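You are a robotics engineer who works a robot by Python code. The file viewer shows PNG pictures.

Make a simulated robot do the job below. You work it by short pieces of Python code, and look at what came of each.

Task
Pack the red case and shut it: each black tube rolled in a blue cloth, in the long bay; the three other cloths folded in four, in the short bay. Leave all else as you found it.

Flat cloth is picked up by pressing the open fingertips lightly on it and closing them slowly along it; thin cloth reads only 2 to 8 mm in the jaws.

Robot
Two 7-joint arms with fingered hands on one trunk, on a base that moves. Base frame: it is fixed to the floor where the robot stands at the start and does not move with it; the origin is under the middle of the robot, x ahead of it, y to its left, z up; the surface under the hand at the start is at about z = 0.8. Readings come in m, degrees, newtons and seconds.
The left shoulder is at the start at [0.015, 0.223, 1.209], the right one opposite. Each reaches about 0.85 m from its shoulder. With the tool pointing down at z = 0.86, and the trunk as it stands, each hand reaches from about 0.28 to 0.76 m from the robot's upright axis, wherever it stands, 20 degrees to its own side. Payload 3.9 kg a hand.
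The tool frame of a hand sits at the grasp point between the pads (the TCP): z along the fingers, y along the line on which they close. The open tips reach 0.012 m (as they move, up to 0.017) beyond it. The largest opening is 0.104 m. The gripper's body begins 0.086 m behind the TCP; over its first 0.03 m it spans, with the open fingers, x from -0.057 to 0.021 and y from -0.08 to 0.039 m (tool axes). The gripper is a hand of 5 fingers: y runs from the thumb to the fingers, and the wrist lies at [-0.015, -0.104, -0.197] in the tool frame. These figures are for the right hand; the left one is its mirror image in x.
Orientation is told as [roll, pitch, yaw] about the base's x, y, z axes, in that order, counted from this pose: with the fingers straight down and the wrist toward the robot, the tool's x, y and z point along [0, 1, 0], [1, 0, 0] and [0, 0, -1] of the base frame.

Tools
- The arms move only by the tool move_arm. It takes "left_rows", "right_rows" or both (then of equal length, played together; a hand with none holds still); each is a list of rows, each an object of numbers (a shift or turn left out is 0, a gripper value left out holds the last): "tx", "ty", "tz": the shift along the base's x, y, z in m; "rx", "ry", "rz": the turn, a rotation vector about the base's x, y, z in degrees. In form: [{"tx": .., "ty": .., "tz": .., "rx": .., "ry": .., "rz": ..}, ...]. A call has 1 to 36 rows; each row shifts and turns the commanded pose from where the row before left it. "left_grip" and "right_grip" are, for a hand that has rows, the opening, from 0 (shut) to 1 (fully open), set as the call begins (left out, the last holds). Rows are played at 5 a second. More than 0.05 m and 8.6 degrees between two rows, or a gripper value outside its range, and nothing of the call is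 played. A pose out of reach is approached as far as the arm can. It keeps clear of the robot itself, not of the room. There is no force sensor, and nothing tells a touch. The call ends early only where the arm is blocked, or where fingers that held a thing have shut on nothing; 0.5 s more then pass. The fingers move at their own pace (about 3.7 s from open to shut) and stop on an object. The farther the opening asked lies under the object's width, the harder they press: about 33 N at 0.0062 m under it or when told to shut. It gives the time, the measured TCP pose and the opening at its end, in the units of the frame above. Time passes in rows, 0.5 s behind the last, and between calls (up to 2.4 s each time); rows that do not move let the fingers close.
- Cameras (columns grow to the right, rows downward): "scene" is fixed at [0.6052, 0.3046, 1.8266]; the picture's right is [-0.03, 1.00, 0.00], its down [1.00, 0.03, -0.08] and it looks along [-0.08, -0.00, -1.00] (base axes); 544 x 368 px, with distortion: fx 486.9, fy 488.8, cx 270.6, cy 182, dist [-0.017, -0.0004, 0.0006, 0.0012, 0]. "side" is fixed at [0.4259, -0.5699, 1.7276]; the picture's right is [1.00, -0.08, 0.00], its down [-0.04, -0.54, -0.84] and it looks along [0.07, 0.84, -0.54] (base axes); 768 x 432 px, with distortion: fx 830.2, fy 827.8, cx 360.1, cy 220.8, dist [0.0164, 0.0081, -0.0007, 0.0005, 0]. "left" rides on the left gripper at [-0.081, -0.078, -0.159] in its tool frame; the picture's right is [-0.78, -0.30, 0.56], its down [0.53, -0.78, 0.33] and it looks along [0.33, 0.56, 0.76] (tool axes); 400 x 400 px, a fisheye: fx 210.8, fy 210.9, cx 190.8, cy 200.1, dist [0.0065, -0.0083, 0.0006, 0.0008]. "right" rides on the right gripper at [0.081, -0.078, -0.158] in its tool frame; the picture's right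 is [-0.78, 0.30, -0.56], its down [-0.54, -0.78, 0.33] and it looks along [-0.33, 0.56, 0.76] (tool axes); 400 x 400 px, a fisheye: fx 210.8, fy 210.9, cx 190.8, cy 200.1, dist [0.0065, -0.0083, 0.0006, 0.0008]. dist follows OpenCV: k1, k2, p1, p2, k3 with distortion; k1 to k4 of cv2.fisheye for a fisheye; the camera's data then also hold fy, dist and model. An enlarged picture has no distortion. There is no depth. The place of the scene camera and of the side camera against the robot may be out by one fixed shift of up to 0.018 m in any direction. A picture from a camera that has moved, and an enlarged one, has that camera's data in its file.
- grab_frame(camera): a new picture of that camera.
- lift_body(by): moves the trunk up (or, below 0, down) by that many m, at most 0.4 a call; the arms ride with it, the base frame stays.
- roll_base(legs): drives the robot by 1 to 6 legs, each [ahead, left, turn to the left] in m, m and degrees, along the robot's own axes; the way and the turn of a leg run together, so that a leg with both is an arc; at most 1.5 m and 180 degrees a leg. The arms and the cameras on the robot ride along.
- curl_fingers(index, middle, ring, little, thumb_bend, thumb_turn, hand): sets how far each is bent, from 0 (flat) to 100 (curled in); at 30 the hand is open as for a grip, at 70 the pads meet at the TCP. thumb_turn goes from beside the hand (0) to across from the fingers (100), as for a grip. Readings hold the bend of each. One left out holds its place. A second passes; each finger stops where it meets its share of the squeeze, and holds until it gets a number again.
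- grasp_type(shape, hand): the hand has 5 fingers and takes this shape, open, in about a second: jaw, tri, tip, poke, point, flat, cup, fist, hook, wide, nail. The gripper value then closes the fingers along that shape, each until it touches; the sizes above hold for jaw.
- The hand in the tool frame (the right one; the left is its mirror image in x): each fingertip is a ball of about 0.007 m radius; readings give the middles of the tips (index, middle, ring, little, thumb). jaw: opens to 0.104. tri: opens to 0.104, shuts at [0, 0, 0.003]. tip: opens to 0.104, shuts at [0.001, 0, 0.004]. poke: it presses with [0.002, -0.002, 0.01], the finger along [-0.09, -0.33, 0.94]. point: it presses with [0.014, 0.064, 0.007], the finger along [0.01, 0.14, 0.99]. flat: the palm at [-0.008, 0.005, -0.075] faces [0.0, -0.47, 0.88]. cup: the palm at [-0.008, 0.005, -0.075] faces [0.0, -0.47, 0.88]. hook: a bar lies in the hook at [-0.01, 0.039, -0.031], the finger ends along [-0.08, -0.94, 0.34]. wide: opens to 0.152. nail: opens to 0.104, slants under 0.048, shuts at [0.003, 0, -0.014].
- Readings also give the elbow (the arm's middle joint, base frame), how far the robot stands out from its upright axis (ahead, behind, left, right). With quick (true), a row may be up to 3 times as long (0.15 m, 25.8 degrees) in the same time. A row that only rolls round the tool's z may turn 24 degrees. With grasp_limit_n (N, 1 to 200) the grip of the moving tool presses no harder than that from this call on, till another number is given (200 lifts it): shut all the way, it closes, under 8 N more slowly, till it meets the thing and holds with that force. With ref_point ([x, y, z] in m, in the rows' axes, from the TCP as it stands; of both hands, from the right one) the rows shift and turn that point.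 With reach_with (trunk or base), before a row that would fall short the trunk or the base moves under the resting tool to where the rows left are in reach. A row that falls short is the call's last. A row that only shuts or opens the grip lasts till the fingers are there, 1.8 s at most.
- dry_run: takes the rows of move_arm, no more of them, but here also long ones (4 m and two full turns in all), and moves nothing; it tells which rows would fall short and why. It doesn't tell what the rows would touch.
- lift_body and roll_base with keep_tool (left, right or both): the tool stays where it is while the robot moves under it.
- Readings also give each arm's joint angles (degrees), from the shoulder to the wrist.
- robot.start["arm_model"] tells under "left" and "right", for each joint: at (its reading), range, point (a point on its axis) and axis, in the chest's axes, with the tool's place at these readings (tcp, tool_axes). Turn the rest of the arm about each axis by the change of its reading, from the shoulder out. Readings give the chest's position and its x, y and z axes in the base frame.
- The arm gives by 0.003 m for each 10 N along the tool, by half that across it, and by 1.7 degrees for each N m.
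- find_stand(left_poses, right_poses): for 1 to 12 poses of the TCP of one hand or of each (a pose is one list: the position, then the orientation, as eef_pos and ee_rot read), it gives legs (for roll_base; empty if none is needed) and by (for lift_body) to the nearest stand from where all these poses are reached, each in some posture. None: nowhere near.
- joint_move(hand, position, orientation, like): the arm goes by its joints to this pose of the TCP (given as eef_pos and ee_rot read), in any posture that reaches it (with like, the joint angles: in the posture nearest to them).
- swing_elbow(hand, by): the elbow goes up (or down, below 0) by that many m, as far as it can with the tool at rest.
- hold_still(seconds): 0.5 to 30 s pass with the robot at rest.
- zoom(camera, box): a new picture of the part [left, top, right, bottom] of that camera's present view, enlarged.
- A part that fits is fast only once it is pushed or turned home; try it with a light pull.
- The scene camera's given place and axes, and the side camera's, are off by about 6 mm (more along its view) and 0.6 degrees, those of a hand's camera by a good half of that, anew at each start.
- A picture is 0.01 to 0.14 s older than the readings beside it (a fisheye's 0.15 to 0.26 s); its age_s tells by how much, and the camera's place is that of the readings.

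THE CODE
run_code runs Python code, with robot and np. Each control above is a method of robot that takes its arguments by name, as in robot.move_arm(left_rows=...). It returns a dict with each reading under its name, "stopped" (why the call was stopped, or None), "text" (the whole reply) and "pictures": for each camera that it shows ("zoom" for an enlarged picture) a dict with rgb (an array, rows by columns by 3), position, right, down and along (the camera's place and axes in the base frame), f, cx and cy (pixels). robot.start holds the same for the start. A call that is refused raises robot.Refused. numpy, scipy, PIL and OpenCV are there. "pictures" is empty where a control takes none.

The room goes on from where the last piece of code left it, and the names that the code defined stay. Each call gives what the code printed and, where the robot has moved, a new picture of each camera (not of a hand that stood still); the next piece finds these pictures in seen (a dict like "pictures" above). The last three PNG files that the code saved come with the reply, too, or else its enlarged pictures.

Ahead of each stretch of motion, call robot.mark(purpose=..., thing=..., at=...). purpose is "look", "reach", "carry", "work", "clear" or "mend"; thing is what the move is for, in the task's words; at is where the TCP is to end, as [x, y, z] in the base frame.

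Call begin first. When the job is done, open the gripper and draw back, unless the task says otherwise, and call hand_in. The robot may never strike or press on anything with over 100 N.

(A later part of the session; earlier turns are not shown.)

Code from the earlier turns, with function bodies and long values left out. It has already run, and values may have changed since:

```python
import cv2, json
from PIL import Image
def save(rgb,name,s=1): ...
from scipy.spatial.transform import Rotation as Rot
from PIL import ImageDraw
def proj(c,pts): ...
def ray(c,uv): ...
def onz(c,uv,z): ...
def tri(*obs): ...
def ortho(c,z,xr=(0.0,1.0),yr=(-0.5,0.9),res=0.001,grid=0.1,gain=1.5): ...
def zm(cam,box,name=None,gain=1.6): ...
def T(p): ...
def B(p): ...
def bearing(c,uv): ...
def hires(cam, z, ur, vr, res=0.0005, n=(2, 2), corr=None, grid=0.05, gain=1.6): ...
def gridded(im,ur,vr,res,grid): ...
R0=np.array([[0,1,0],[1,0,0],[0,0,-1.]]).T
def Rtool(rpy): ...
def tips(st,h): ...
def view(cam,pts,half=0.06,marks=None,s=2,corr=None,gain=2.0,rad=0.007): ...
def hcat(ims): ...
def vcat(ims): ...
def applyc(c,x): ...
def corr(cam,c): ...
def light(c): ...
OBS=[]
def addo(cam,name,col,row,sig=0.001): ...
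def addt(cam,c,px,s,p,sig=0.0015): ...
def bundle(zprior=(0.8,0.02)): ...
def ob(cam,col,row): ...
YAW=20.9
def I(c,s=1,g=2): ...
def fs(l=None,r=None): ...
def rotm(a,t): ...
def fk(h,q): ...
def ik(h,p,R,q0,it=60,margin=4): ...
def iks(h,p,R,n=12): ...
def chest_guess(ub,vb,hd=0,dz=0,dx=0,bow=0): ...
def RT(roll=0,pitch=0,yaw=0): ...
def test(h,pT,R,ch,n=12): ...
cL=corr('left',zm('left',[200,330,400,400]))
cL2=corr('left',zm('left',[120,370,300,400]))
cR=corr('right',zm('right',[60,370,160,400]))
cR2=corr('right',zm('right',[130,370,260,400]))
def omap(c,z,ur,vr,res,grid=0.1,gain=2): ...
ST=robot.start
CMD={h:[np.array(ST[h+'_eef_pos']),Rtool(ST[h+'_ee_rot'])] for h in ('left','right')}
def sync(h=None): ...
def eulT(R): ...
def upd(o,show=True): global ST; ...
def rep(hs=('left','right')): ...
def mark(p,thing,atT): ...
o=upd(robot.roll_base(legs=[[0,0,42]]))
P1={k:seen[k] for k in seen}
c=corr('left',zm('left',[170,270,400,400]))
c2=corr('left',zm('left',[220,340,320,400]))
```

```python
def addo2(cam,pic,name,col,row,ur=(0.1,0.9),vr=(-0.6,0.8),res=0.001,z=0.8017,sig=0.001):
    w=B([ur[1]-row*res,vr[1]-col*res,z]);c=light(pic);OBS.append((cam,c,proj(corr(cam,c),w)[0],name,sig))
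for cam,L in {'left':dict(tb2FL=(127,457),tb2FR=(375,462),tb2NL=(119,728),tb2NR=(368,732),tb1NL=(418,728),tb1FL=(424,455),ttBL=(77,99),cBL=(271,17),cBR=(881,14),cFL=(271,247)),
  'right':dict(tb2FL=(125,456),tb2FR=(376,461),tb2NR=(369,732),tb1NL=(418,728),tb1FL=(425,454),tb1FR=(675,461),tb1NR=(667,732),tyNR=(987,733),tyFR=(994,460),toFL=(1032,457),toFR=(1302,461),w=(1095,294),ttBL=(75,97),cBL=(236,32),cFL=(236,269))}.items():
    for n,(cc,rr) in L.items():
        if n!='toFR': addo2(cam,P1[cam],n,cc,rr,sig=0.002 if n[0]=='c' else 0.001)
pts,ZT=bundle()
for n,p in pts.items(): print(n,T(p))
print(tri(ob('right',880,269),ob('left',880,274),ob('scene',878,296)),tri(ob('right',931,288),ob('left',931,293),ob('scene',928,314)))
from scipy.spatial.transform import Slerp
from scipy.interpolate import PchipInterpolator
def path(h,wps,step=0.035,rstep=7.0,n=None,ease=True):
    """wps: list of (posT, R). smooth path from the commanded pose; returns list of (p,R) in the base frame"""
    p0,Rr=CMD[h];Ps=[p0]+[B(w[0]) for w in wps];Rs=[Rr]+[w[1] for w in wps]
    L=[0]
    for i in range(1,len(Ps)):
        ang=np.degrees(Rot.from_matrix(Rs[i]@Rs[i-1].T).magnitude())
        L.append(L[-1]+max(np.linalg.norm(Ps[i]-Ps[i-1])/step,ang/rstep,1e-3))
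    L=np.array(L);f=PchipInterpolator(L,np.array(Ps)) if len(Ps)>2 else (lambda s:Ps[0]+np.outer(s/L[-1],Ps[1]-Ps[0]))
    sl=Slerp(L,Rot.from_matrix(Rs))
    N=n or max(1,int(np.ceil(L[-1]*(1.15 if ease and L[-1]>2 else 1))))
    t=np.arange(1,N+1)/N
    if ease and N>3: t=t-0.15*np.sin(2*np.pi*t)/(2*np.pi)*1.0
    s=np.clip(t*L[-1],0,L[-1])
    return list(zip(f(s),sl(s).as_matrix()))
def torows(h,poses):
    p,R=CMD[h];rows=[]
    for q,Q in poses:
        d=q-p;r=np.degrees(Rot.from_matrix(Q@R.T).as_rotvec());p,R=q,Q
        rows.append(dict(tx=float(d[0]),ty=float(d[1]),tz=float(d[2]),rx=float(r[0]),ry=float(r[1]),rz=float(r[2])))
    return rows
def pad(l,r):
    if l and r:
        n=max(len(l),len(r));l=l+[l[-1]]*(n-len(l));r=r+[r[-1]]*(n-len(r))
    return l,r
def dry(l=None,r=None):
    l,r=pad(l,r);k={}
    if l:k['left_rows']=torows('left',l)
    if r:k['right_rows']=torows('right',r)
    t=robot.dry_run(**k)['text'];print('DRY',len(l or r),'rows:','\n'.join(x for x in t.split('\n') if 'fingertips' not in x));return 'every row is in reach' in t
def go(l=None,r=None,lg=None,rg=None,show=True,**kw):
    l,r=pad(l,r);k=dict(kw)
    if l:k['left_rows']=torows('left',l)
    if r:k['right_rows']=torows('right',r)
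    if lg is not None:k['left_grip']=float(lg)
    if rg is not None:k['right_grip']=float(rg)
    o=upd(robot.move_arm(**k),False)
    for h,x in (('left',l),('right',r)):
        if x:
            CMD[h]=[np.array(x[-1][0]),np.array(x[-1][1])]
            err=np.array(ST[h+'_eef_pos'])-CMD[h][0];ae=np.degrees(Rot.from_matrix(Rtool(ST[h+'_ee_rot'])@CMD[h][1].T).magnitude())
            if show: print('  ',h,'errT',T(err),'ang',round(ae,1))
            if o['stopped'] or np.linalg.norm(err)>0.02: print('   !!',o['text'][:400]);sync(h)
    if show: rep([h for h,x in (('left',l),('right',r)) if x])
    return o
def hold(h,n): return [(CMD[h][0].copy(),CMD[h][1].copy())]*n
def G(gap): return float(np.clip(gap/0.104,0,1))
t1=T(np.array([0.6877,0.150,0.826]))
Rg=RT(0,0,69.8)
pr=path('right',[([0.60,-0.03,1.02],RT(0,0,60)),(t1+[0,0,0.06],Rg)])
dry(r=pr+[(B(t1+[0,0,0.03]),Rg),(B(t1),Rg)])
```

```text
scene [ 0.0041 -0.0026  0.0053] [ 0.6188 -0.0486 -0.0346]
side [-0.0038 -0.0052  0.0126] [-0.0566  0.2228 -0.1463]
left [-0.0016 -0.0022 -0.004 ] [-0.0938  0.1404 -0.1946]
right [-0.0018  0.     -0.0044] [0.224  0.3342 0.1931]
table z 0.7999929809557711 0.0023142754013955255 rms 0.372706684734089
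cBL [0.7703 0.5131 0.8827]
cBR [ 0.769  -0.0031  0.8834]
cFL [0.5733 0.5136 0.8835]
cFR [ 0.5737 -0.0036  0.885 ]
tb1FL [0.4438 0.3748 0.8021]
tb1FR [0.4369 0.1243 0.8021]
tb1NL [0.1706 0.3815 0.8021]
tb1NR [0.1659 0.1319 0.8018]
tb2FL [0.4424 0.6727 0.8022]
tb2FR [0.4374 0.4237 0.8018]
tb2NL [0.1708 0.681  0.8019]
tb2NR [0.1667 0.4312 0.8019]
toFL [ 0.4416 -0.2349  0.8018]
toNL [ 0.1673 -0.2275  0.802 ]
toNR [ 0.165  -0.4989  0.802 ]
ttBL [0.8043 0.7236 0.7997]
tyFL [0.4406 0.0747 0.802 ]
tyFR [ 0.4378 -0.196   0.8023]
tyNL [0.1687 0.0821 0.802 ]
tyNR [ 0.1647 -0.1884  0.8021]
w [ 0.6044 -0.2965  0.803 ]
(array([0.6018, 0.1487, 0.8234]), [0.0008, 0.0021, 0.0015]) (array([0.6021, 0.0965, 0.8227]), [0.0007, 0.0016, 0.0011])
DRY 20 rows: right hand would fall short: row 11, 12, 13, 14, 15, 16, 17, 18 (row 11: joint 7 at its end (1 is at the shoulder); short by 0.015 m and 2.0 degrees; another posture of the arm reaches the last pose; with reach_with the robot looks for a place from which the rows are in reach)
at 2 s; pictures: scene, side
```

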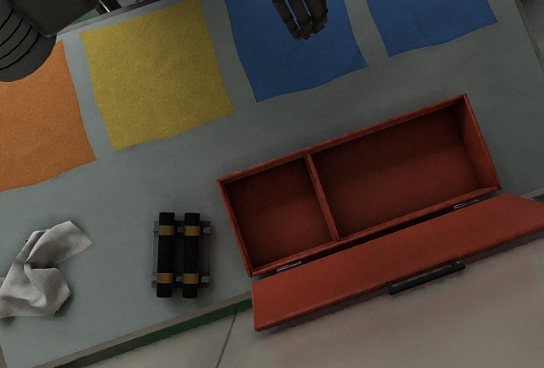

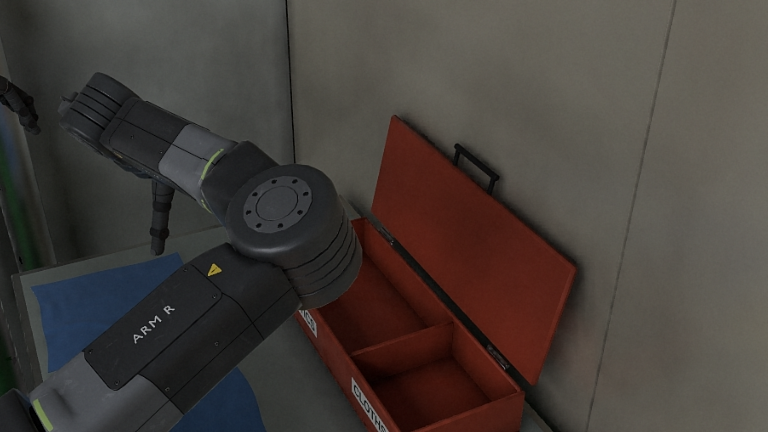

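```python
def chest(): return np.array(ST['chest position']),np.array(ST['chest axes']).T
def qnow(h): return np.radians(ST[h+'_joint angles'])
c,Rc=chest()
p,R,_,_=fk('right',qnow('right'));print(c+Rc@p,ST['right_eef_pos'])
t1=T(np.array([0.6865,0.1497,0.826]))
for x in test('right',t1,Rg,chest(),20): print('grasp',x)
for x in test('right',[0.58,-0.08,1.03],RT(0,0,65),chest(),20): print('pre',x)
def jsim(h,q1,q0=None,ch=None):
    c,Rc=ch or chest();q0=qnow(h) if q0 is None else q0
    for s in np.linspace(0,1,9):
        p,R,Ps,_=fk(h,q0+(q1-q0)*s);print(round(s,2),'tcp',T(c+Rc@p).round(2),'wrist',T(c+Rc@Ps[5]).round(2),'elbow',T(c+Rc@Ps[3]).round(2))
```

```text
[0.2863 0.3282 1.15  ] [0.2849, 0.3306, 1.1496]
grasp ([59, 39, -53, 42, 94, -60, -61], [0.39, -0.29, 1.08])
grasp ([87, 37, -136, 42, -7, 43, 97], [0.42, -0.27, 1.18])
grasp ([61, 40, -59, 42, -80, 58, 118], [0.39, -0.29, 1.09])
grasp ([54, 35, -36, 42, 81, -66, -62], [0.38, -0.28, 1.06])
grasp ([53, 34, -31, 42, 77, -67, -62], [0.38, -0.27, 1.05])
grasp ([51, 17, 19, 42, 31, -82, -73], [0.37, -0.2, 1.02])
grasp ([75, 42, -98, 42, 133, -48, -68], [0.4, -0.3, 1.13])
grasp ([87, 37, -136, 42, -7, 43, 97], [0.42, -0.27, 1.18])
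grasp ([55, 36, -39, 42, 83, -65, -62], [0.38, -0.28, 1.06])
grasp ([80, 4, 113, 42, 120, 74, 73], [0.41, -0.12, 1.14])
grasp ([80, 41, -114, 42, 149, -45, -73], [0.41, -0.29, 1.15])
grasp ([50, 20, 9, 42, 40, -80, -70], [0.37, -0.21, 1.02])
grasp ([66, 41, -76, 42, -67, 53, 116], [0.4, -0.3, 1.11])
grasp ([66, 41, -74, 42, 112, -54, -63], [0.39, -0.3, 1.1])
grasp ([84, 39, -125, 42, 160, -43, -78], [0.41, -0.28, 1.16])
grasp ([52, 32, -24, 42, 70, -70, -63], [0.38, -0.26, 1.04])
pre ([64, 60, -49, 96, -93, 71, 166], [0.35, -0.4, 1.14])
pre ([-44, 129, 27, 96, 138, -31, -34], [0.34, -0.37, 1.35])
pre ([-56, 120, 49, 96, 117, -41, -21], [0.35, -0.4, 1.29])
pre ([44, 24, 5, 96, 49, -111, -29], [0.35, -0.24, 1.0])
pre ([56, 56, -36, 96, 81, -78, -14], [0.35, -0.38, 1.11])
pre ([-38, 143, 8, 96, -1, 25, 114], [0.34, -0.31, 1.4])
pre ([44, 35, -6, 96, 61, -101, -22], [0.35, -0.3, 1.03])
pre ([88, 65, -83, 96, -82, 58, 166], [0.35, -0.41, 1.2])
pre ([-38, 142, 9, 96, -4, 25, 117], [0.34, -0.32, 1.4])
pre ([44, 24, 5, 96, -131, 111, 151], [0.35, -0.24, 1.0])
pre ([44, 24, 5, 96, 50, -111, -29], [0.35, -0.24, 1.01])
pre ([65, 61, -51, 96, 87, -71, -13], [0.35, -0.4, 1.14])
pre ([129, 57, -139, 96, -57, 38, 155], [0.35, -0.39, 1.31])
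pre ([44, 28, 1, 96, 54, -107, -26], [0.35, -0.26, 1.01])
at 2 s; pictures: none, as the robot has not moved
```

```python
c,Rc=chest()
for pT,yaw,like in (([0.62,-0.09,1.0],69.8,[66,55,-58,80,92,-66,-25]),([0.58,-0.08,1.03],65,[88,65,-83,96,98,-58,-14])):
    q,e=ik('right',Rc.T@(B(pT)-c),Rc.T@RT(0,0,yaw),np.radians(like));print(np.degrees(q).round(),e);jsim('right',q)
```

```text
[ 68.  58. -57.  83.  93. -68. -29.] 1.4428892668182123e-05
0.0 tcp [0.38 0.2  1.15] wrist [0.29 0.15 1.35] elbow [ 0.39 -0.13  1.34]
0.12 tcp [0.31 0.24 1.16] wrist [0.35 0.13 1.35] elbow [ 0.41 -0.16  1.31]
0.25 tcp [0.28 0.27 1.24] wrist [0.4  0.1  1.34] elbow [ 0.42 -0.19  1.27]
0.38 tcp [0.36 0.27 1.35] wrist [0.45 0.07 1.32] elbow [ 0.42 -0.22  1.24]
0.5 tcp [0.51 0.23 1.39] wrist [0.49 0.03 1.3 ] elbow [ 0.42 -0.25  1.21]
0.62 tcp [0.66 0.15 1.33] wrist [ 0.53 -0.02  1.28] elbow [ 0.42 -0.29  1.19]
0.75 tcp [0.74 0.05 1.2 ] wrist [ 0.56 -0.07  1.25] elbow [ 0.4  -0.32  1.17]
0.88 tcp [ 0.71 -0.03  1.07] wrist [ 0.58 -0.13  1.22] elbow [ 0.39 -0.35  1.15]
1.0 tcp [ 0.62 -0.09  1.  ] wrist [ 0.6  -0.19  1.2 ] elbow [ 0.37 -0.38  1.14]
[ 88.  65. -83.  96.  98. -58. -14.] 1.5278179738561642e-05
0.0 tcp [0.38 0.2  1.15] wrist [0.29 0.15 1.35] elbow [ 0.39 -0.13  1.34]
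0.12 tcp [0.31 0.22 1.14] wrist [0.34 0.13 1.34] elbow [ 0.41 -0.17  1.32]
0.25 tcp [0.28 0.25 1.21] wrist [0.39 0.09 1.34] elbow [ 0.42 -0.2   1.3 ]
0.38 tcp [0.33 0.26 1.3 ] wrist [0.43 0.06 1.32] elbow [ 0.42 -0.24  1.28]
0.5 tcp [0.46 0.24 1.35] wrist [0.47 0.02 1.31] elbow [ 0.41 -0.28  1.26]
0.62 tcp [0.6  0.17 1.32] wrist [ 0.5  -0.03  1.29] elbow [ 0.41 -0.31  1.24]
0.75 tcp [0.68 0.08 1.22] wrist [ 0.52 -0.08  1.27] elbow [ 0.39 -0.35  1.22]
0.88 tcp [ 0.67 -0.01  1.1 ] wrist [ 0.54 -0.13  1.25] elbow [ 0.37 -0.38  1.21]
1.0 tcp [ 0.58 -0.08  1.03] wrist [ 0.55 -0.18  1.23] elbow [ 0.35 -0.41  1.2 ]
at 2 s; pictures: none, as the robot has not moved
```

```python
def eulB(R): return [float(x) for x in Rot.from_matrix(R@R0.T).as_euler('xyz',degrees=True)]
def jmove(h,pT,R,like=None):
    k=dict(hand=h,position=[float(x) for x in B(pT)],orientation=eulB(R))
    if like is not None:k['like']=[float(x) for x in like]
    o=upd(robot.joint_move(**k),False);CMD[h]=[B(pT),R];rep([h])
    if o['stopped'] or np.linalg.norm(np.array(ST[h+'_eef_pos'])-CMD[h][0])>0.01: print('!!',o['text'][:300]);sync(h)
    return o
jmove('right',[0.58,-0.08,1.03],RT(0,0,65),[88,65,-83,96,98,-58,-14])
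pr=path('right',[(t1+[-0.02,0,0.10],Rg),(t1+[0,0,0.042],Rg)],step=0.025)
if dry(r=pr+[(B(t1+[0,0,0.02]),Rg),(B(t1),Rg)]):
    go(r=pr+[pr[-1]]*2,rg=G(0.040))
    print(ST['right_fingertips'],ST['right_bend'])
    tr=tips(ST,'right');print(tr)
    hcat([view('scene',B(t1),0.1,tr,s=1.8,corr=corr)[0],view('right',B(t1),0.08,tr,s=2,corr=corr)[0]]).save('a.png')
```

```text
t 8.5 stopped None | baseT [ 0.0008 -0.0017] 22.2 chest z 1.2101
  right T [ 0.5803 -0.0796  1.0306] [-0.2  0.2 65.1] gap 0.1037 q [86.3, 65.1, -80.4, 96.0, 96.8, -59.5, -14.1] elbowT [ 0.35 -0.41  1.2 ]
DRY 12 rows: every row is in reach
   right errT [ 0.0005  0.0004 -0.0004] ang 0.3
t 11.2 stopped None | baseT [ 0.0008 -0.0017] 22.2 chest z 1.2101
  right T [ 0.6952 -0.1047  0.8676] [ 0.2  0.2 69.6] gap 0.0388 q [69.2, 44.5, -74.1, 47.7, 109.3, -56.3, -57.2] elbowT [ 0.39 -0.31  1.12]
[[0.0059, 0.0265, 0.0046], [-0.0109, 0.027, 0.0042], [-0.027, 0.0279, 0.0005], [-0.0418, 0.0299, -0.0123], [-0.0004, -0.0275, 0.0028]] [55.0, 55.0, 54.0, 55.0, 55.0, 100.0]
[[0.6807 0.1766 0.8629]
 [0.6974 0.1773 0.8633]
 [0.7136 0.1783 0.8669]
 [0.7284 0.1805 0.8796]
 [0.6874 0.1227 0.8649]]
at 11 s; pictures: scene, right, side, a.png
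```

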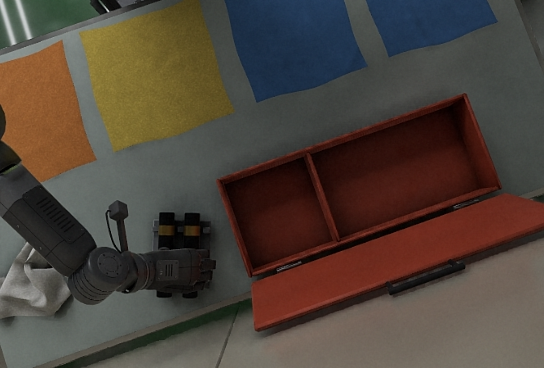

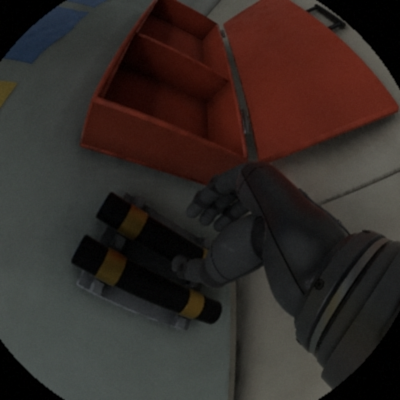

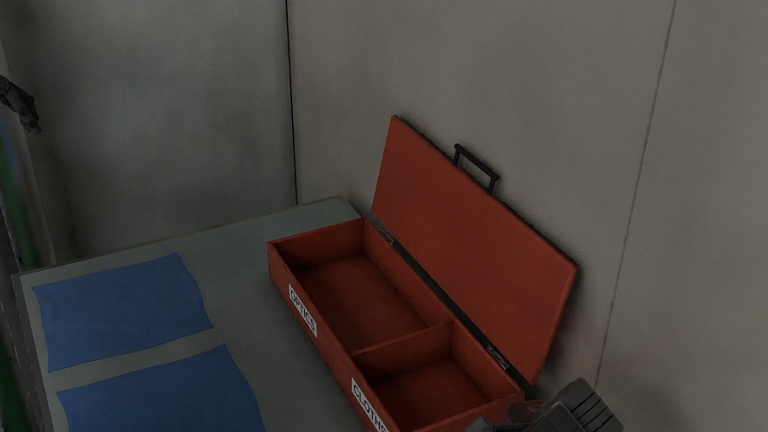

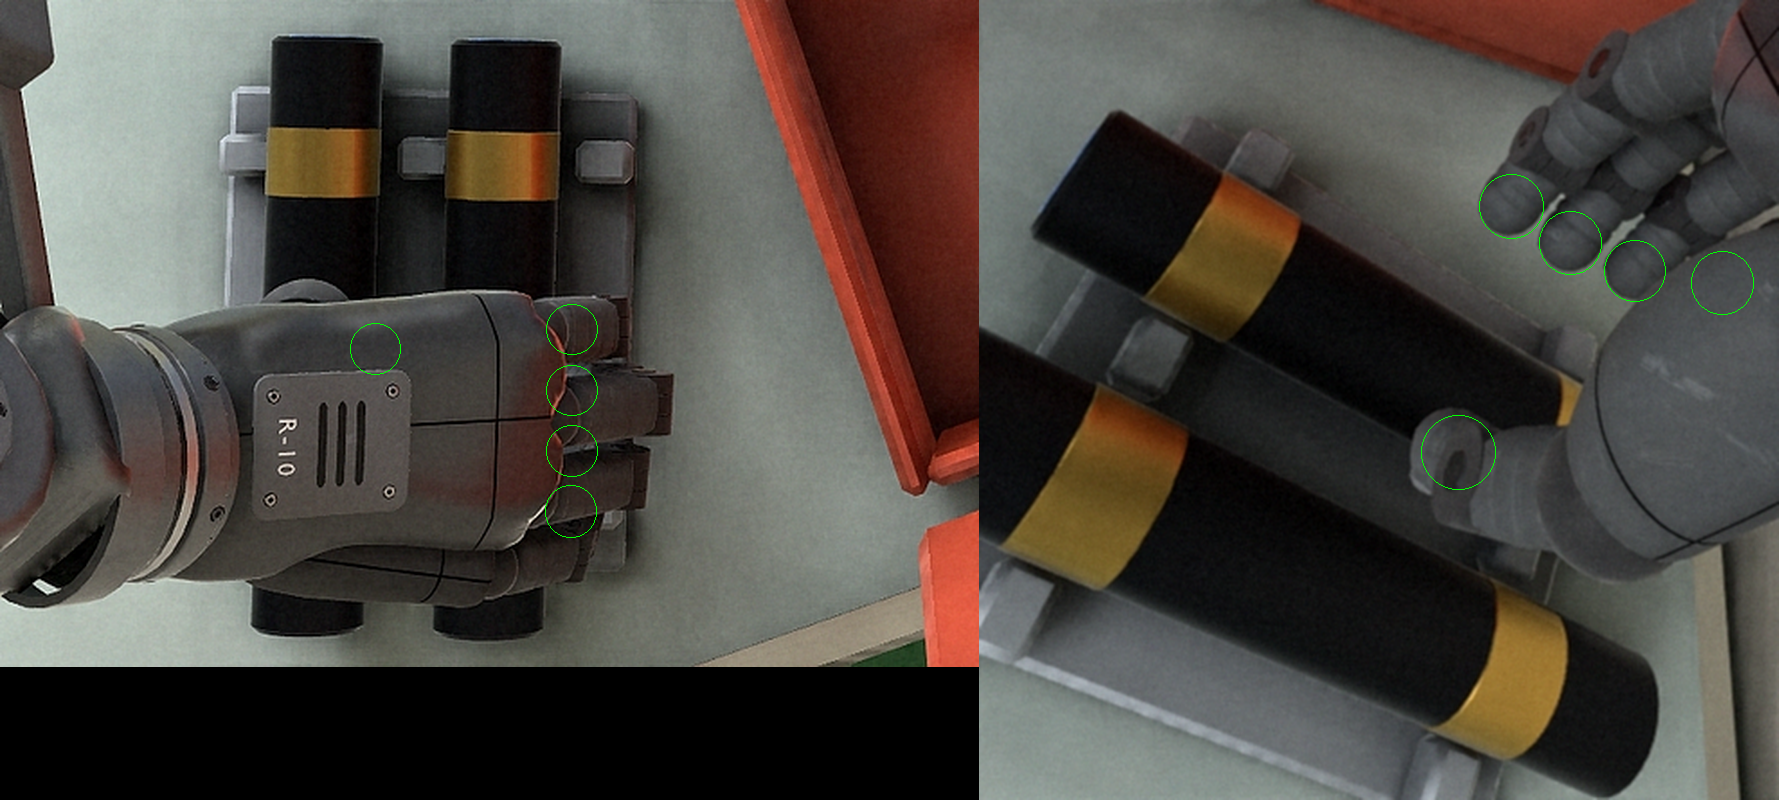

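```python
def drawl(im,c,s,pl,col=(255,0,255)):
    d=ImageDraw.Draw(im);q=(proj(c,pl)+.5)*s-.5;d.line([tuple(x) for x in q],fill=col)
def tubeo(im,c,s,ctr,yaw,r=0.0155,L=0.167):
    a=np.array([np.cos(np.radians(yaw)),np.sin(np.radians(yaw)),0]);b=np.array([-a[1],a[0],0]);t=np.linspace(0,2*np.pi,40)
    for k in (-0.5,0.5): drawl(im,c,s,ctr+k*L*a+r*(np.outer(np.cos(t),b)+np.outer(np.sin(t),[0,0,1])))
im,c=view('right',B(t1)+[0,-0.025,0],0.11,tips(ST,'right'),s=2.4,corr=corr,gain=3)
for y in (0.1497,0.0975): tubeo(im,c,2.4,np.array([0.6865,y,0.823]),0.7)
im.save('a.png')
```

```text
at 11 s; pictures: a.png
```

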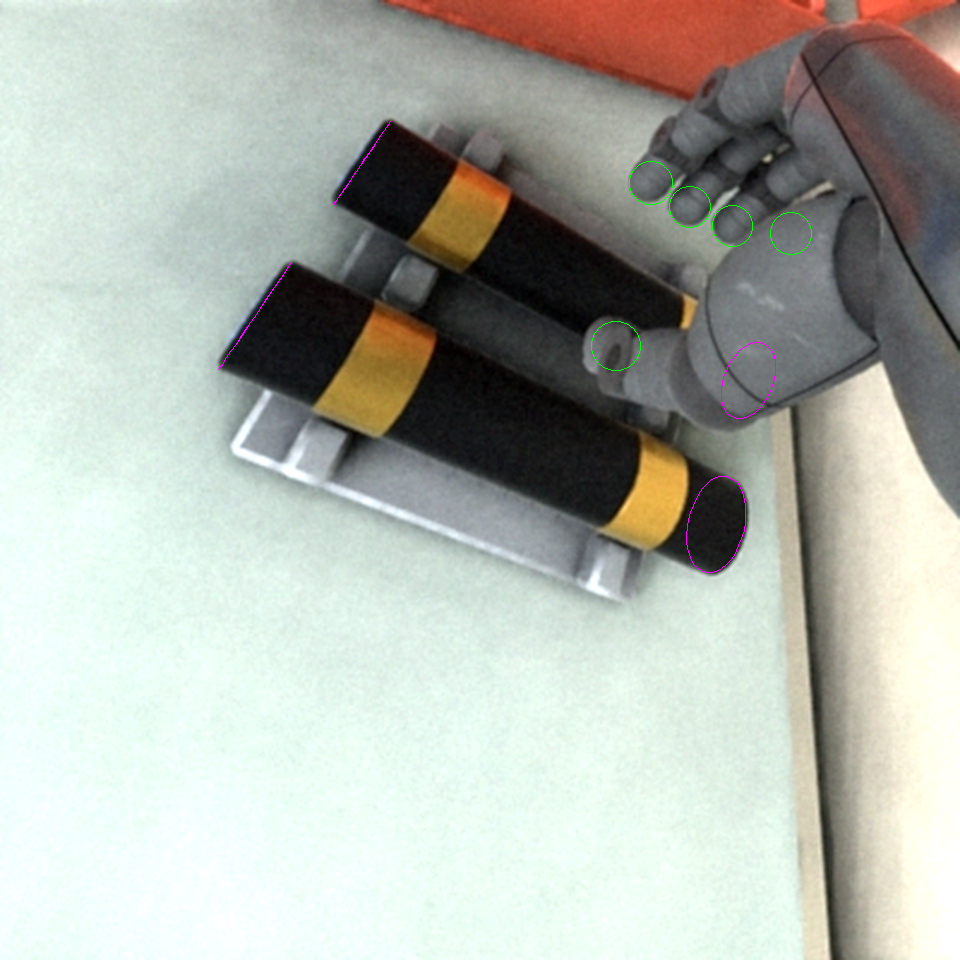

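```python
g=B(t1)+[0,0.0005,-0.002]
go(r=path('right',[(T(g),Rg)],step=0.014))
go(r=hold('right',1),rg=0,grasp_limit_n=15)
print(ST['right_fingertips'],ST['right_bend'])
if 0.024<ST['right_finger_gap']<0.036:
    mark('carry','black tube',[0.265,0.255,0.825])
    go(r=path('right',[(T(g)+[0,0,0.03],Rg),(T(g)+[-0.03,0,0.11],Rg)],step=0.02))
    print(ST['right_fingertips'],ST['right_bend'])
p=np.array(ST['right_eef_pos'])
im,c=view('right',p,0.11,tips(ST,'right'),s=2.2,corr=corr,gain=2.5);tubeo(im,c,2.2,p+[0,0,-0.001],0.7)
im2,c=view('scene',p,0.11,None,s=1.8,corr=corr,gain=2);tubeo(im2,c,1.8,p+[0,0,-0.001],0.7)
hcat([im,im2]).save('a.png')
```

```text
right errT [-0.0002  0.0012  0.0004] ang 0.3
t 12.6 stopped None | baseT [ 0.0008 -0.0016] 22.2 chest z 1.2101
  right T [ 0.6947 -0.1033  0.8244] [ 0.2  0.2 69.6] gap 0.0388 q [65.1, 40.7, -72.0, 41.1, 110.2, -54.5, -62.9] elbowT [ 0.39 -0.29  1.1 ]
   right errT [-0.0003  0.0002 -0.0003] ang 0.3
t 13.9 stopped None | baseT [ 0.0008 -0.0017] 22.2 chest z 1.2101
  right T [ 0.6946 -0.1043  0.8237] [ 0.2  0.2 69.7] gap 0.0275 q [65.0, 40.7, -72.0, 41.1, 110.3, -54.5, -63.2] elbowT [ 0.39 -0.29  1.1 ]
[[0.0062, 0.0197, 0.004], [-0.0106, 0.0207, 0.0036], [-0.0289, 0.0211, 0.0005], [-0.0423, 0.0178, -0.012], [0.0004, -0.0217, 0.0028]] [59.0, 59.0, 60.0, 64.0, 58.0, 100.0]
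   right errT [ 0.0004 -0.0002 -0.0002] ang 0.3
t 15.7 stopped None | baseT [ 0.0008 -0.0017] 22.2 chest z 1.21
  right T [ 0.6653 -0.1047  0.9338] [ 0.1  0.2 69.6] gap 0.0269 q [75.3, 54.0, -77.7, 66.1, 106.6, -57.1, -44.0] elbowT [ 0.38 -0.36  1.16]
[[0.0051, 0.0209, 0.0035], [-0.0106, 0.0207, 0.0036], [-0.0289, 0.0211, 0.0005], [-0.0423, 0.0178, -0.012], [0.0004, -0.0217, 0.0028]] [59.0, 60.0, 60.0, 64.0, 58.0, 100.0]
at 16 s; pictures: scene, right, side, a.png
```

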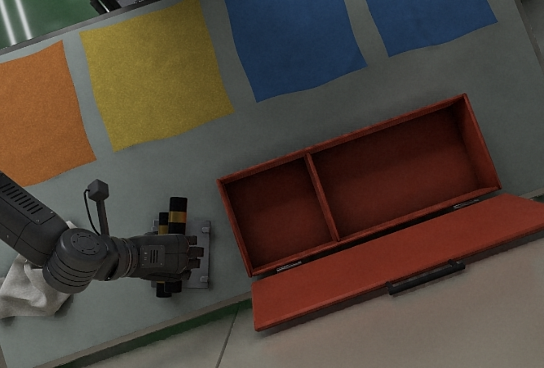

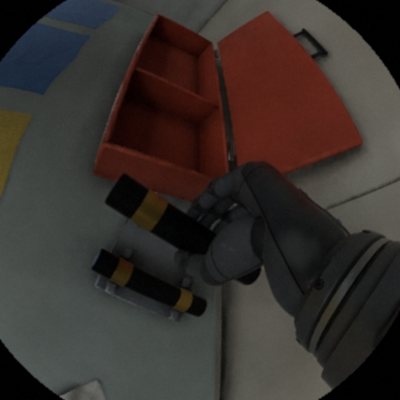

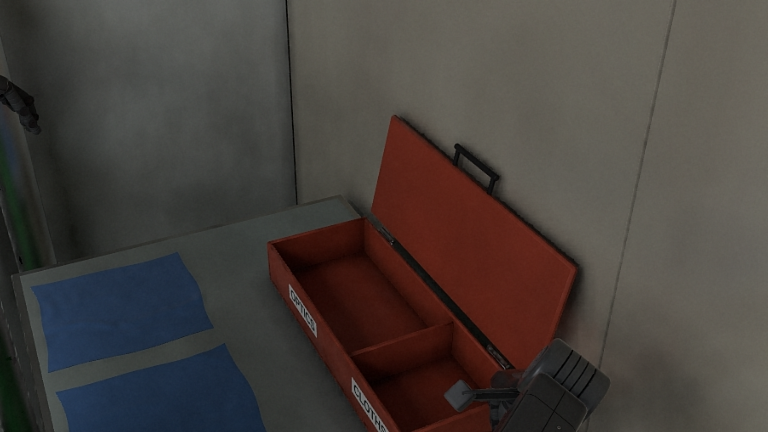

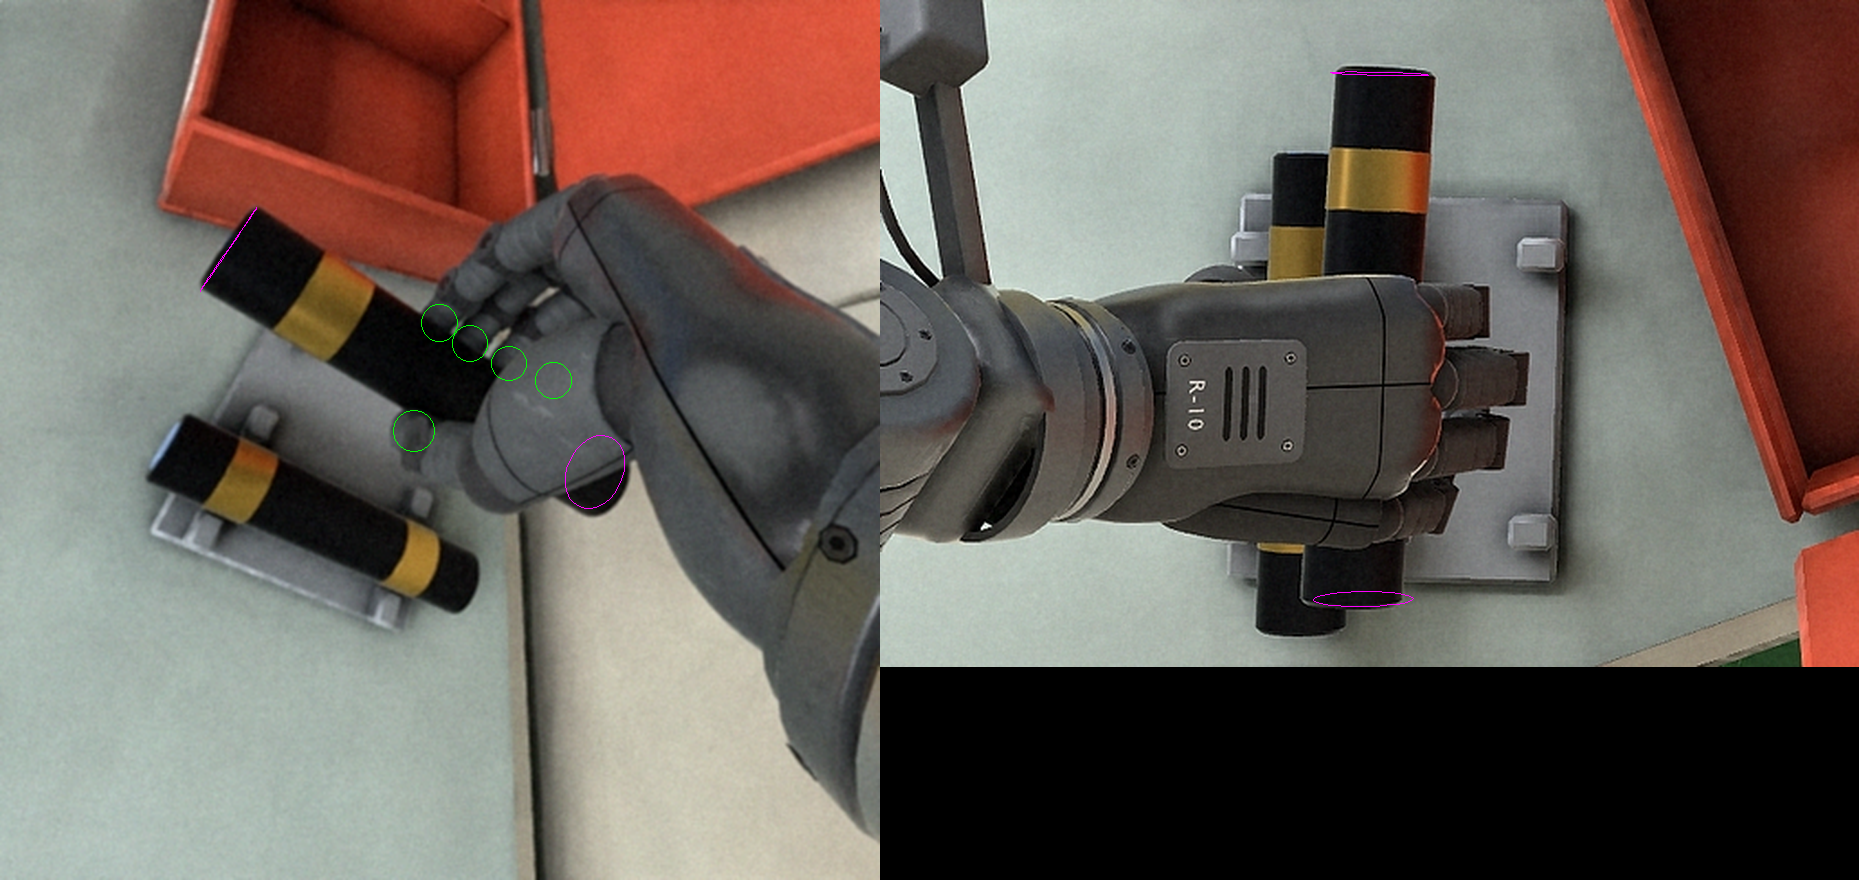

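```python
def baseT():
    b=ST['robot x, y, heading'];t=T(np.array(b[:2]));return np.array([t[0],t[1],b[2]-YAW])
def r2(a): a=np.radians(a);return np.array([[np.cos(a),-np.sin(a)],[np.sin(a),np.cos(a)]])
def body(x,y,z,roll=0,pitch=0,yaw=0):
    b=baseT();p=b[:2]+r2(b[2])@[x,y];return [p[0],p[1],z],RT(roll,pitch,yaw+b[2])
def legto(u,v,hd,b=None):
    # arc leg: constant body-frame twist that ends at the goal
    b=baseT() if b is None else np.array(b);d=r2(-b[2])@(np.array([u,v])-b[:2]);a=np.radians(hd-b[2])
    if abs(a)>1e-6:
        V=np.array([[np.sin(a),-(1-np.cos(a))],[1-np.cos(a),np.sin(a)]])/a;d=np.linalg.solve(V,d)
    return [float(d[0]),float(d[1]),float(np.degrees(a))]
def stand(*goals,**kw):
    legs=[];b=None
    for g_ in goals: legs.append(legto(*g_,b=b));b=g_
    o=upd(robot.roll_base(legs=legs,**kw));sync();return o
pr=path('right',[body(0.52,0.0,0.97,0,0,1.2)],n=14)
pl=path('left',[body(0.42,0.27,1.0,0,0,-25)],n=14)
if dry(pl,pr):
    go(pl,pr,lg=G(0.045))
    print(ST['stands out'],legto(-0.22,0.25,0))
```

```text
DRY 14 rows: every row is in reach
   left errT [ 0.     -0.0002  0.0007] ang 0.2
   right errT [ 0.0009 -0.0002  0.0001] ang 0.1
t 19.8 stopped None | baseT [ 0.0008 -0.0017] 22.2 chest z 1.2098
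  left T [0.2876 0.4068 1.0007] [-0.2  0.  -2.7] gap 0.0452 q [32.9, 60.0, -21.1, 124.0, 63.9, -80.0, 17.9] elbowT [-0.08  0.51  1.08]
  right T [0.4831 0.1946 0.9701] [-0.1  0.  23.4] gap 0.0269 q [83.7, 19.2, -88.2, 96.5, 46.8, -81.9, 78.7] elbowT [ 0.42 -0.16  1.17]
[0.58, 0.35, 0.58, 0.37] [-0.16922402745786316, 0.29128803943692033, -22.200000000000003]
at 20 s; pictures: scene, right, left, side
```

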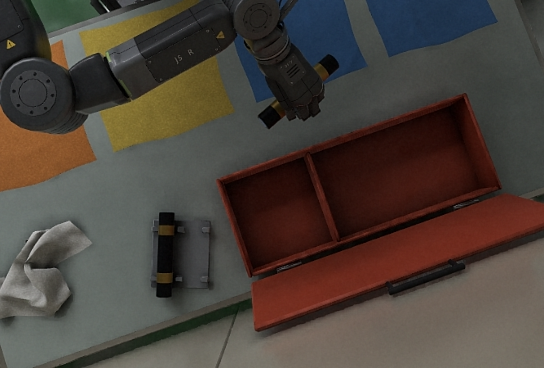

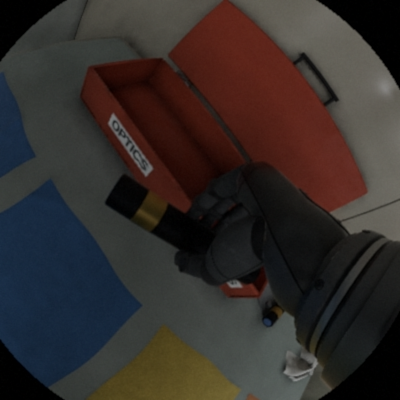

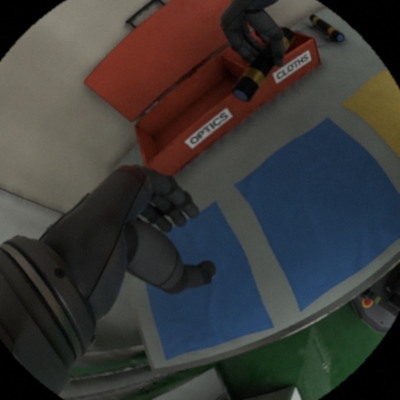

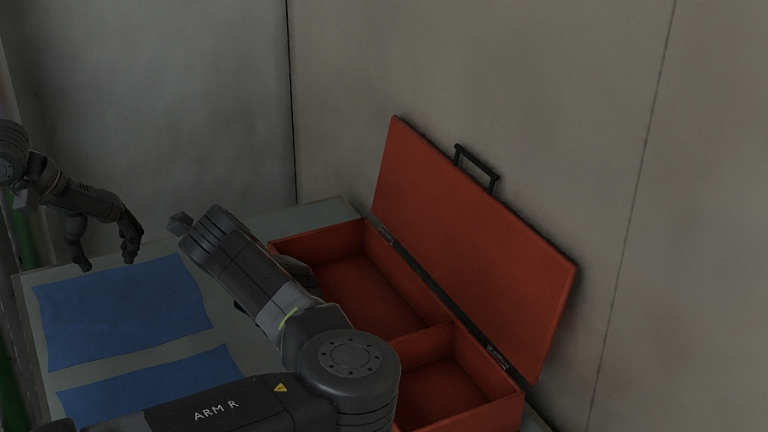

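```python
stand((-0.22,0.25,0))
p=np.array(ST['right_eef_pos']);yw=ST['right_ee_rot'][2]+90-1.2
ims=[]
for cam in ('left','scene'):
    im,c=view(cam,p,0.12,tips(ST,'right'),s=2 if cam=='left' else 1.6,corr=corr,gain=2.2);tubeo(im,c,2 if cam=='left' else 1.6,p+[0,0,-0.001],yw);ims.append(im)
hcat(ims).save('a.png')
```

```text
t 22.7 stopped None | baseT [-0.22    0.2542] -0.2 chest z 1.2098
  left T [0.2058 0.5162 1.0011] [ -0.2   0.  -25.3] gap 0.0452 q [33.0, 60.0, -21.2, 124.0, 64.0, -80.1, 17.9] elbowT [-0.09  0.75  1.08]
  right T [0.3037 0.245  0.9699] [-0.1  0.   0.7] gap 0.0275 q [83.6, 19.2, -88.2, 96.6, 46.7, -81.9, 78.8] elbowT [ 0.11 -0.06  1.17]
at 23 s; pictures: scene, right, left, side, a.png
```

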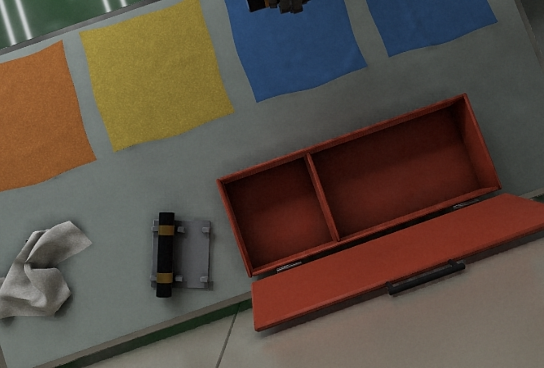

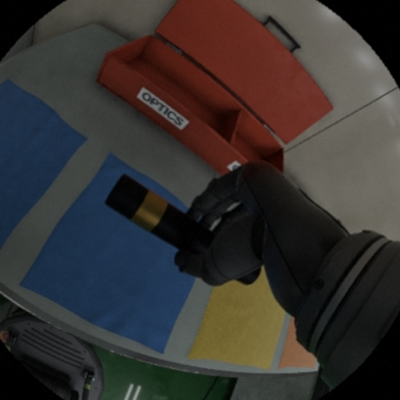

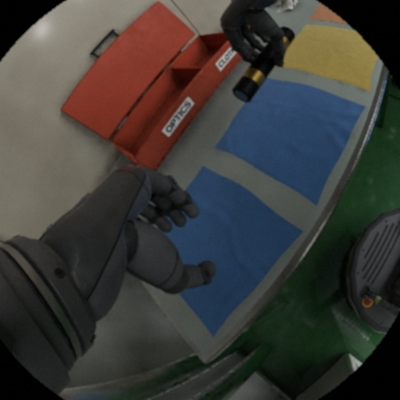

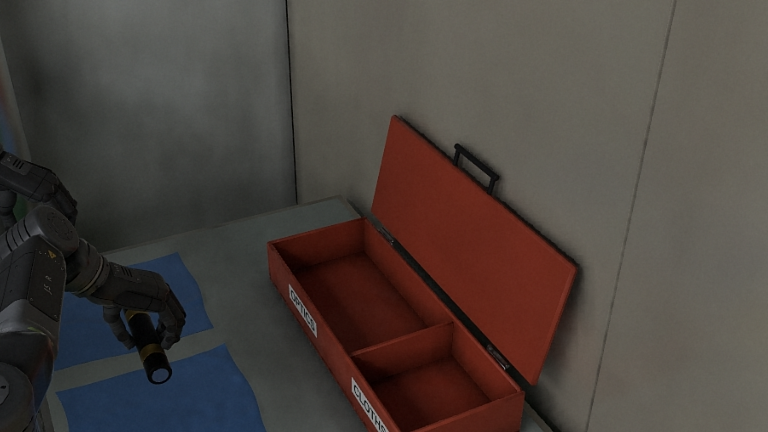

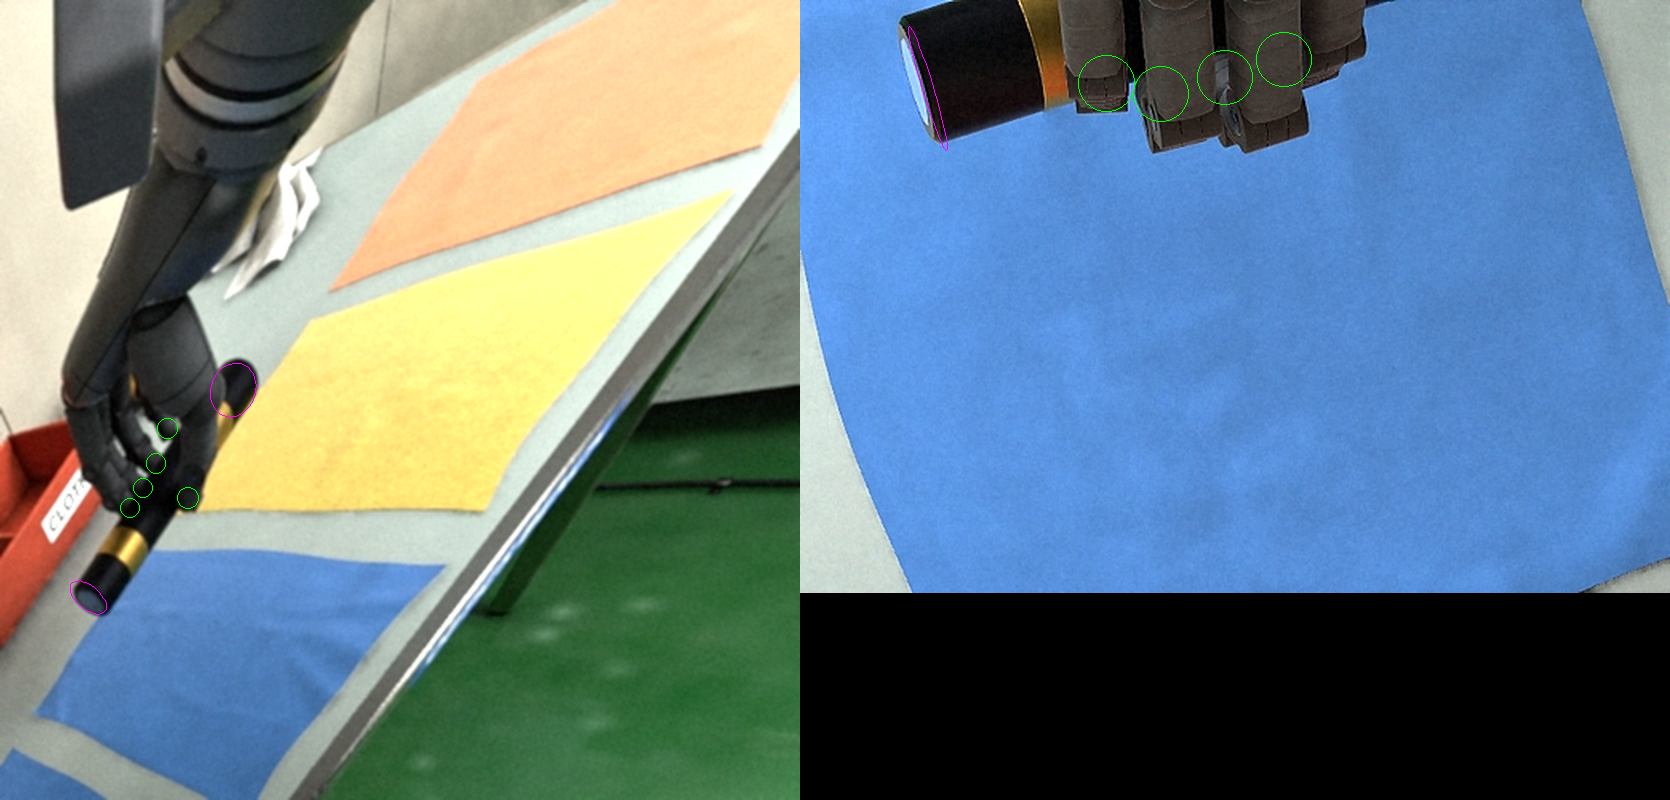

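```python
pr=path('right',[([0.275,0.253,0.87],RT(0,0,0)),([0.272,0.253,0.828],RT(0,0,0))],step=0.025)+[(B([0.272,0.253,0.822]),RT(0,0,0)),(B([0.272,0.253,0.8195]),RT(0,0,0))]
if dry(r=pr):
    go(r=pr)
p=np.array(ST['right_eef_pos']);yw=ST['right_ee_rot'][2]+90-1.2
ims=[]
for cam in ('left','side'):
    s=2 if cam=='left' else 1.4
    im,c=view(cam,p,0.12,tips(ST,'right'),s=s,corr=corr,gain=2.0);tubeo(im,c,s,p+[0,0,-0.001],yw);ims.append(im)
hcat(ims).save('a.png')
```

```text
DRY 9 rows: every row is in reach
   right errT [-0.0003  0.0002  0.0001] ang 0.2
t 24.8 stopped None | baseT [-0.2199  0.2541] -0.2 chest z 1.2094
  right T [0.2717 0.2532 0.8196] [-0.2  0.1  0.1] gap 0.0275 q [69.1, 16.7, -97.0, 92.4, 30.0, -74.0, 88.3] elbowT [ 0.09 -0.05  1.09]
at 25 s; pictures: scene, right, side, a.png
```

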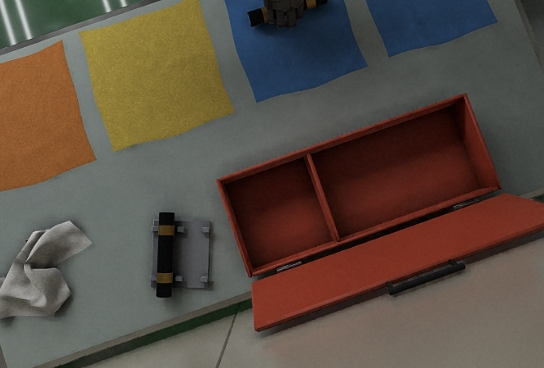

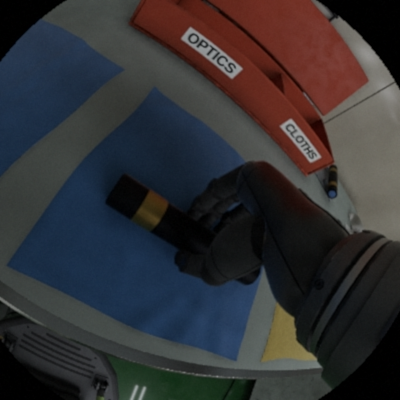

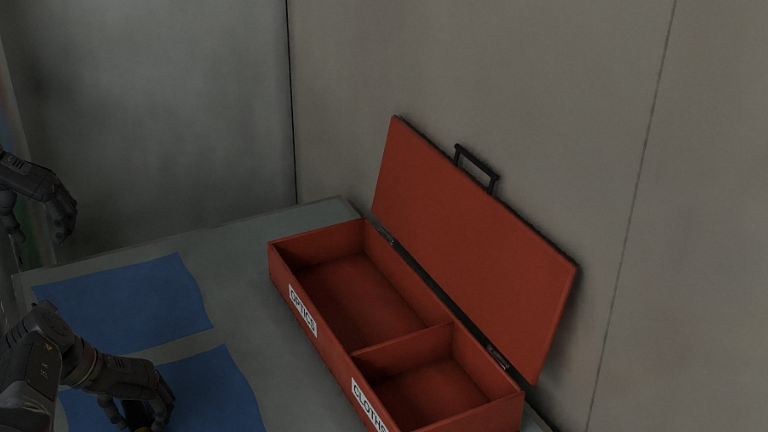

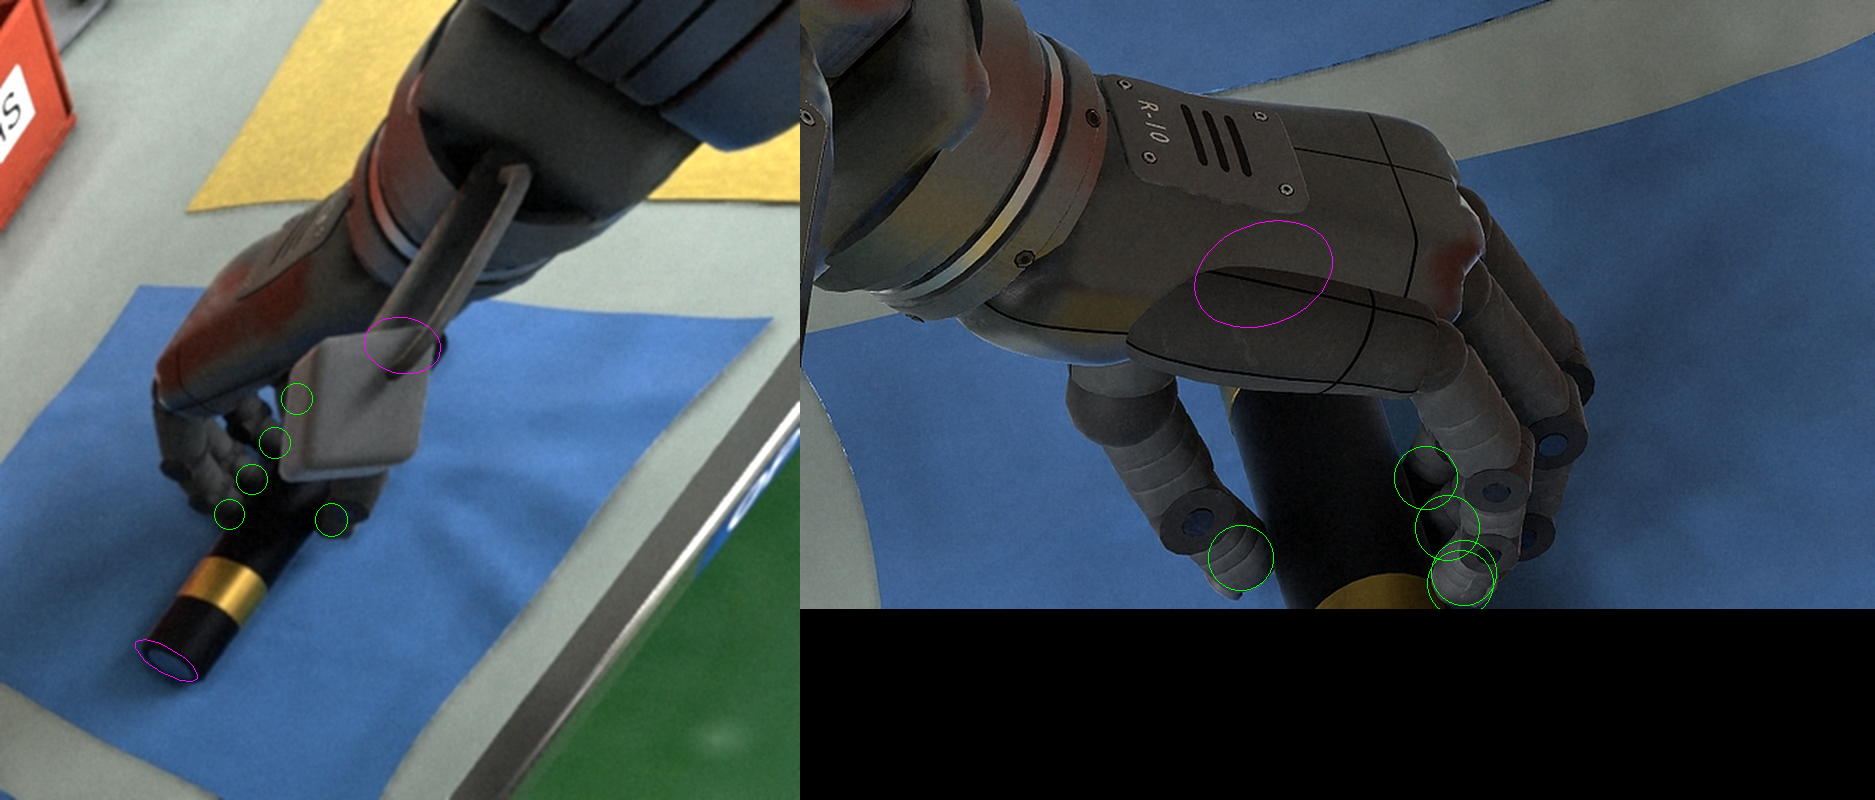

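```python
go(r=[(B([0.272,0.253,0.8168]),RT(0,0,0))]);print(ST['right_fingertips'])
mark('clear','black tube',[0.272,0.253,0.86])
go(r=hold('right',1),rg=G(0.046));print(ST['right_fingertips'])
go(r=path('right',[([0.272,0.253,0.862],RT(0,0,0))],step=0.025))
im,c=view('right',B([0.272,0.253,0.818]),0.13,tips(ST,'right'),s=2,corr=corr,gain=2.5);tubeo(im,c,2,B([0.272,0.253,0.818]),YAW+90-1.2)
im2,c=view('left',B([0.272,0.253,0.818]),0.13,None,s=2,corr=corr,gain=2);tubeo(im2,c,2,B([0.272,0.253,0.818]),YAW+90-1.2)
hcat([im,im2]).save('a.png')
```

```text
right errT [0.0005 0.0001 0.001 ] ang 0.2
t 25.3 stopped None | baseT [-0.22    0.2541] -0.2 chest z 1.2094
  right T [0.2725 0.2531 0.8178] [-0.1  0.   0.2] gap 0.0282 q [68.9, 16.6, -97.1, 92.1, 29.8, -73.7, 88.3] elbowT [ 0.09 -0.05  1.09]
[[0.0071, 0.0202, 0.0036], [-0.0104, 0.0199, 0.0029], [-0.027, 0.0213, -0.0006], [-0.0423, 0.0178, -0.012], [-0.0003, -0.0233, 0.0033]]
   right errT [-0.0005 -0.     -0.0003] ang 0.3
t 26.5 stopped None | baseT [-0.22    0.2542] -0.2 chest z 1.2094
  right T [0.2715 0.253  0.8165] [-0.2  0.1  0.2] gap 0.0445 q [68.7, 16.6, -97.1, 92.1, 29.7, -73.7, 88.3] elbowT [ 0.09 -0.05  1.09]
[[0.0056, 0.0295, 0.004], [-0.0112, 0.0292, 0.0034], [-0.0284, 0.0302, -0.0011], [-0.0431, 0.0316, -0.0121], [0.0002, -0.0311, 0.0027]]
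   right errT [-0.0002 -0.0002  0.0002] ang 0.3
t 27.4 stopped None | baseT [-0.22    0.2541] -0.2 chest z 1.2099
  right T [0.2718 0.2528 0.8622] [-0.2  0.1  0.2] gap 0.0456 q [73.4, 17.7, -95.5, 96.6, 34.5, -77.6, 87.5] elbowT [ 0.1  -0.05  1.11]
at 27 s; pictures: scene, right, side, a.png
```

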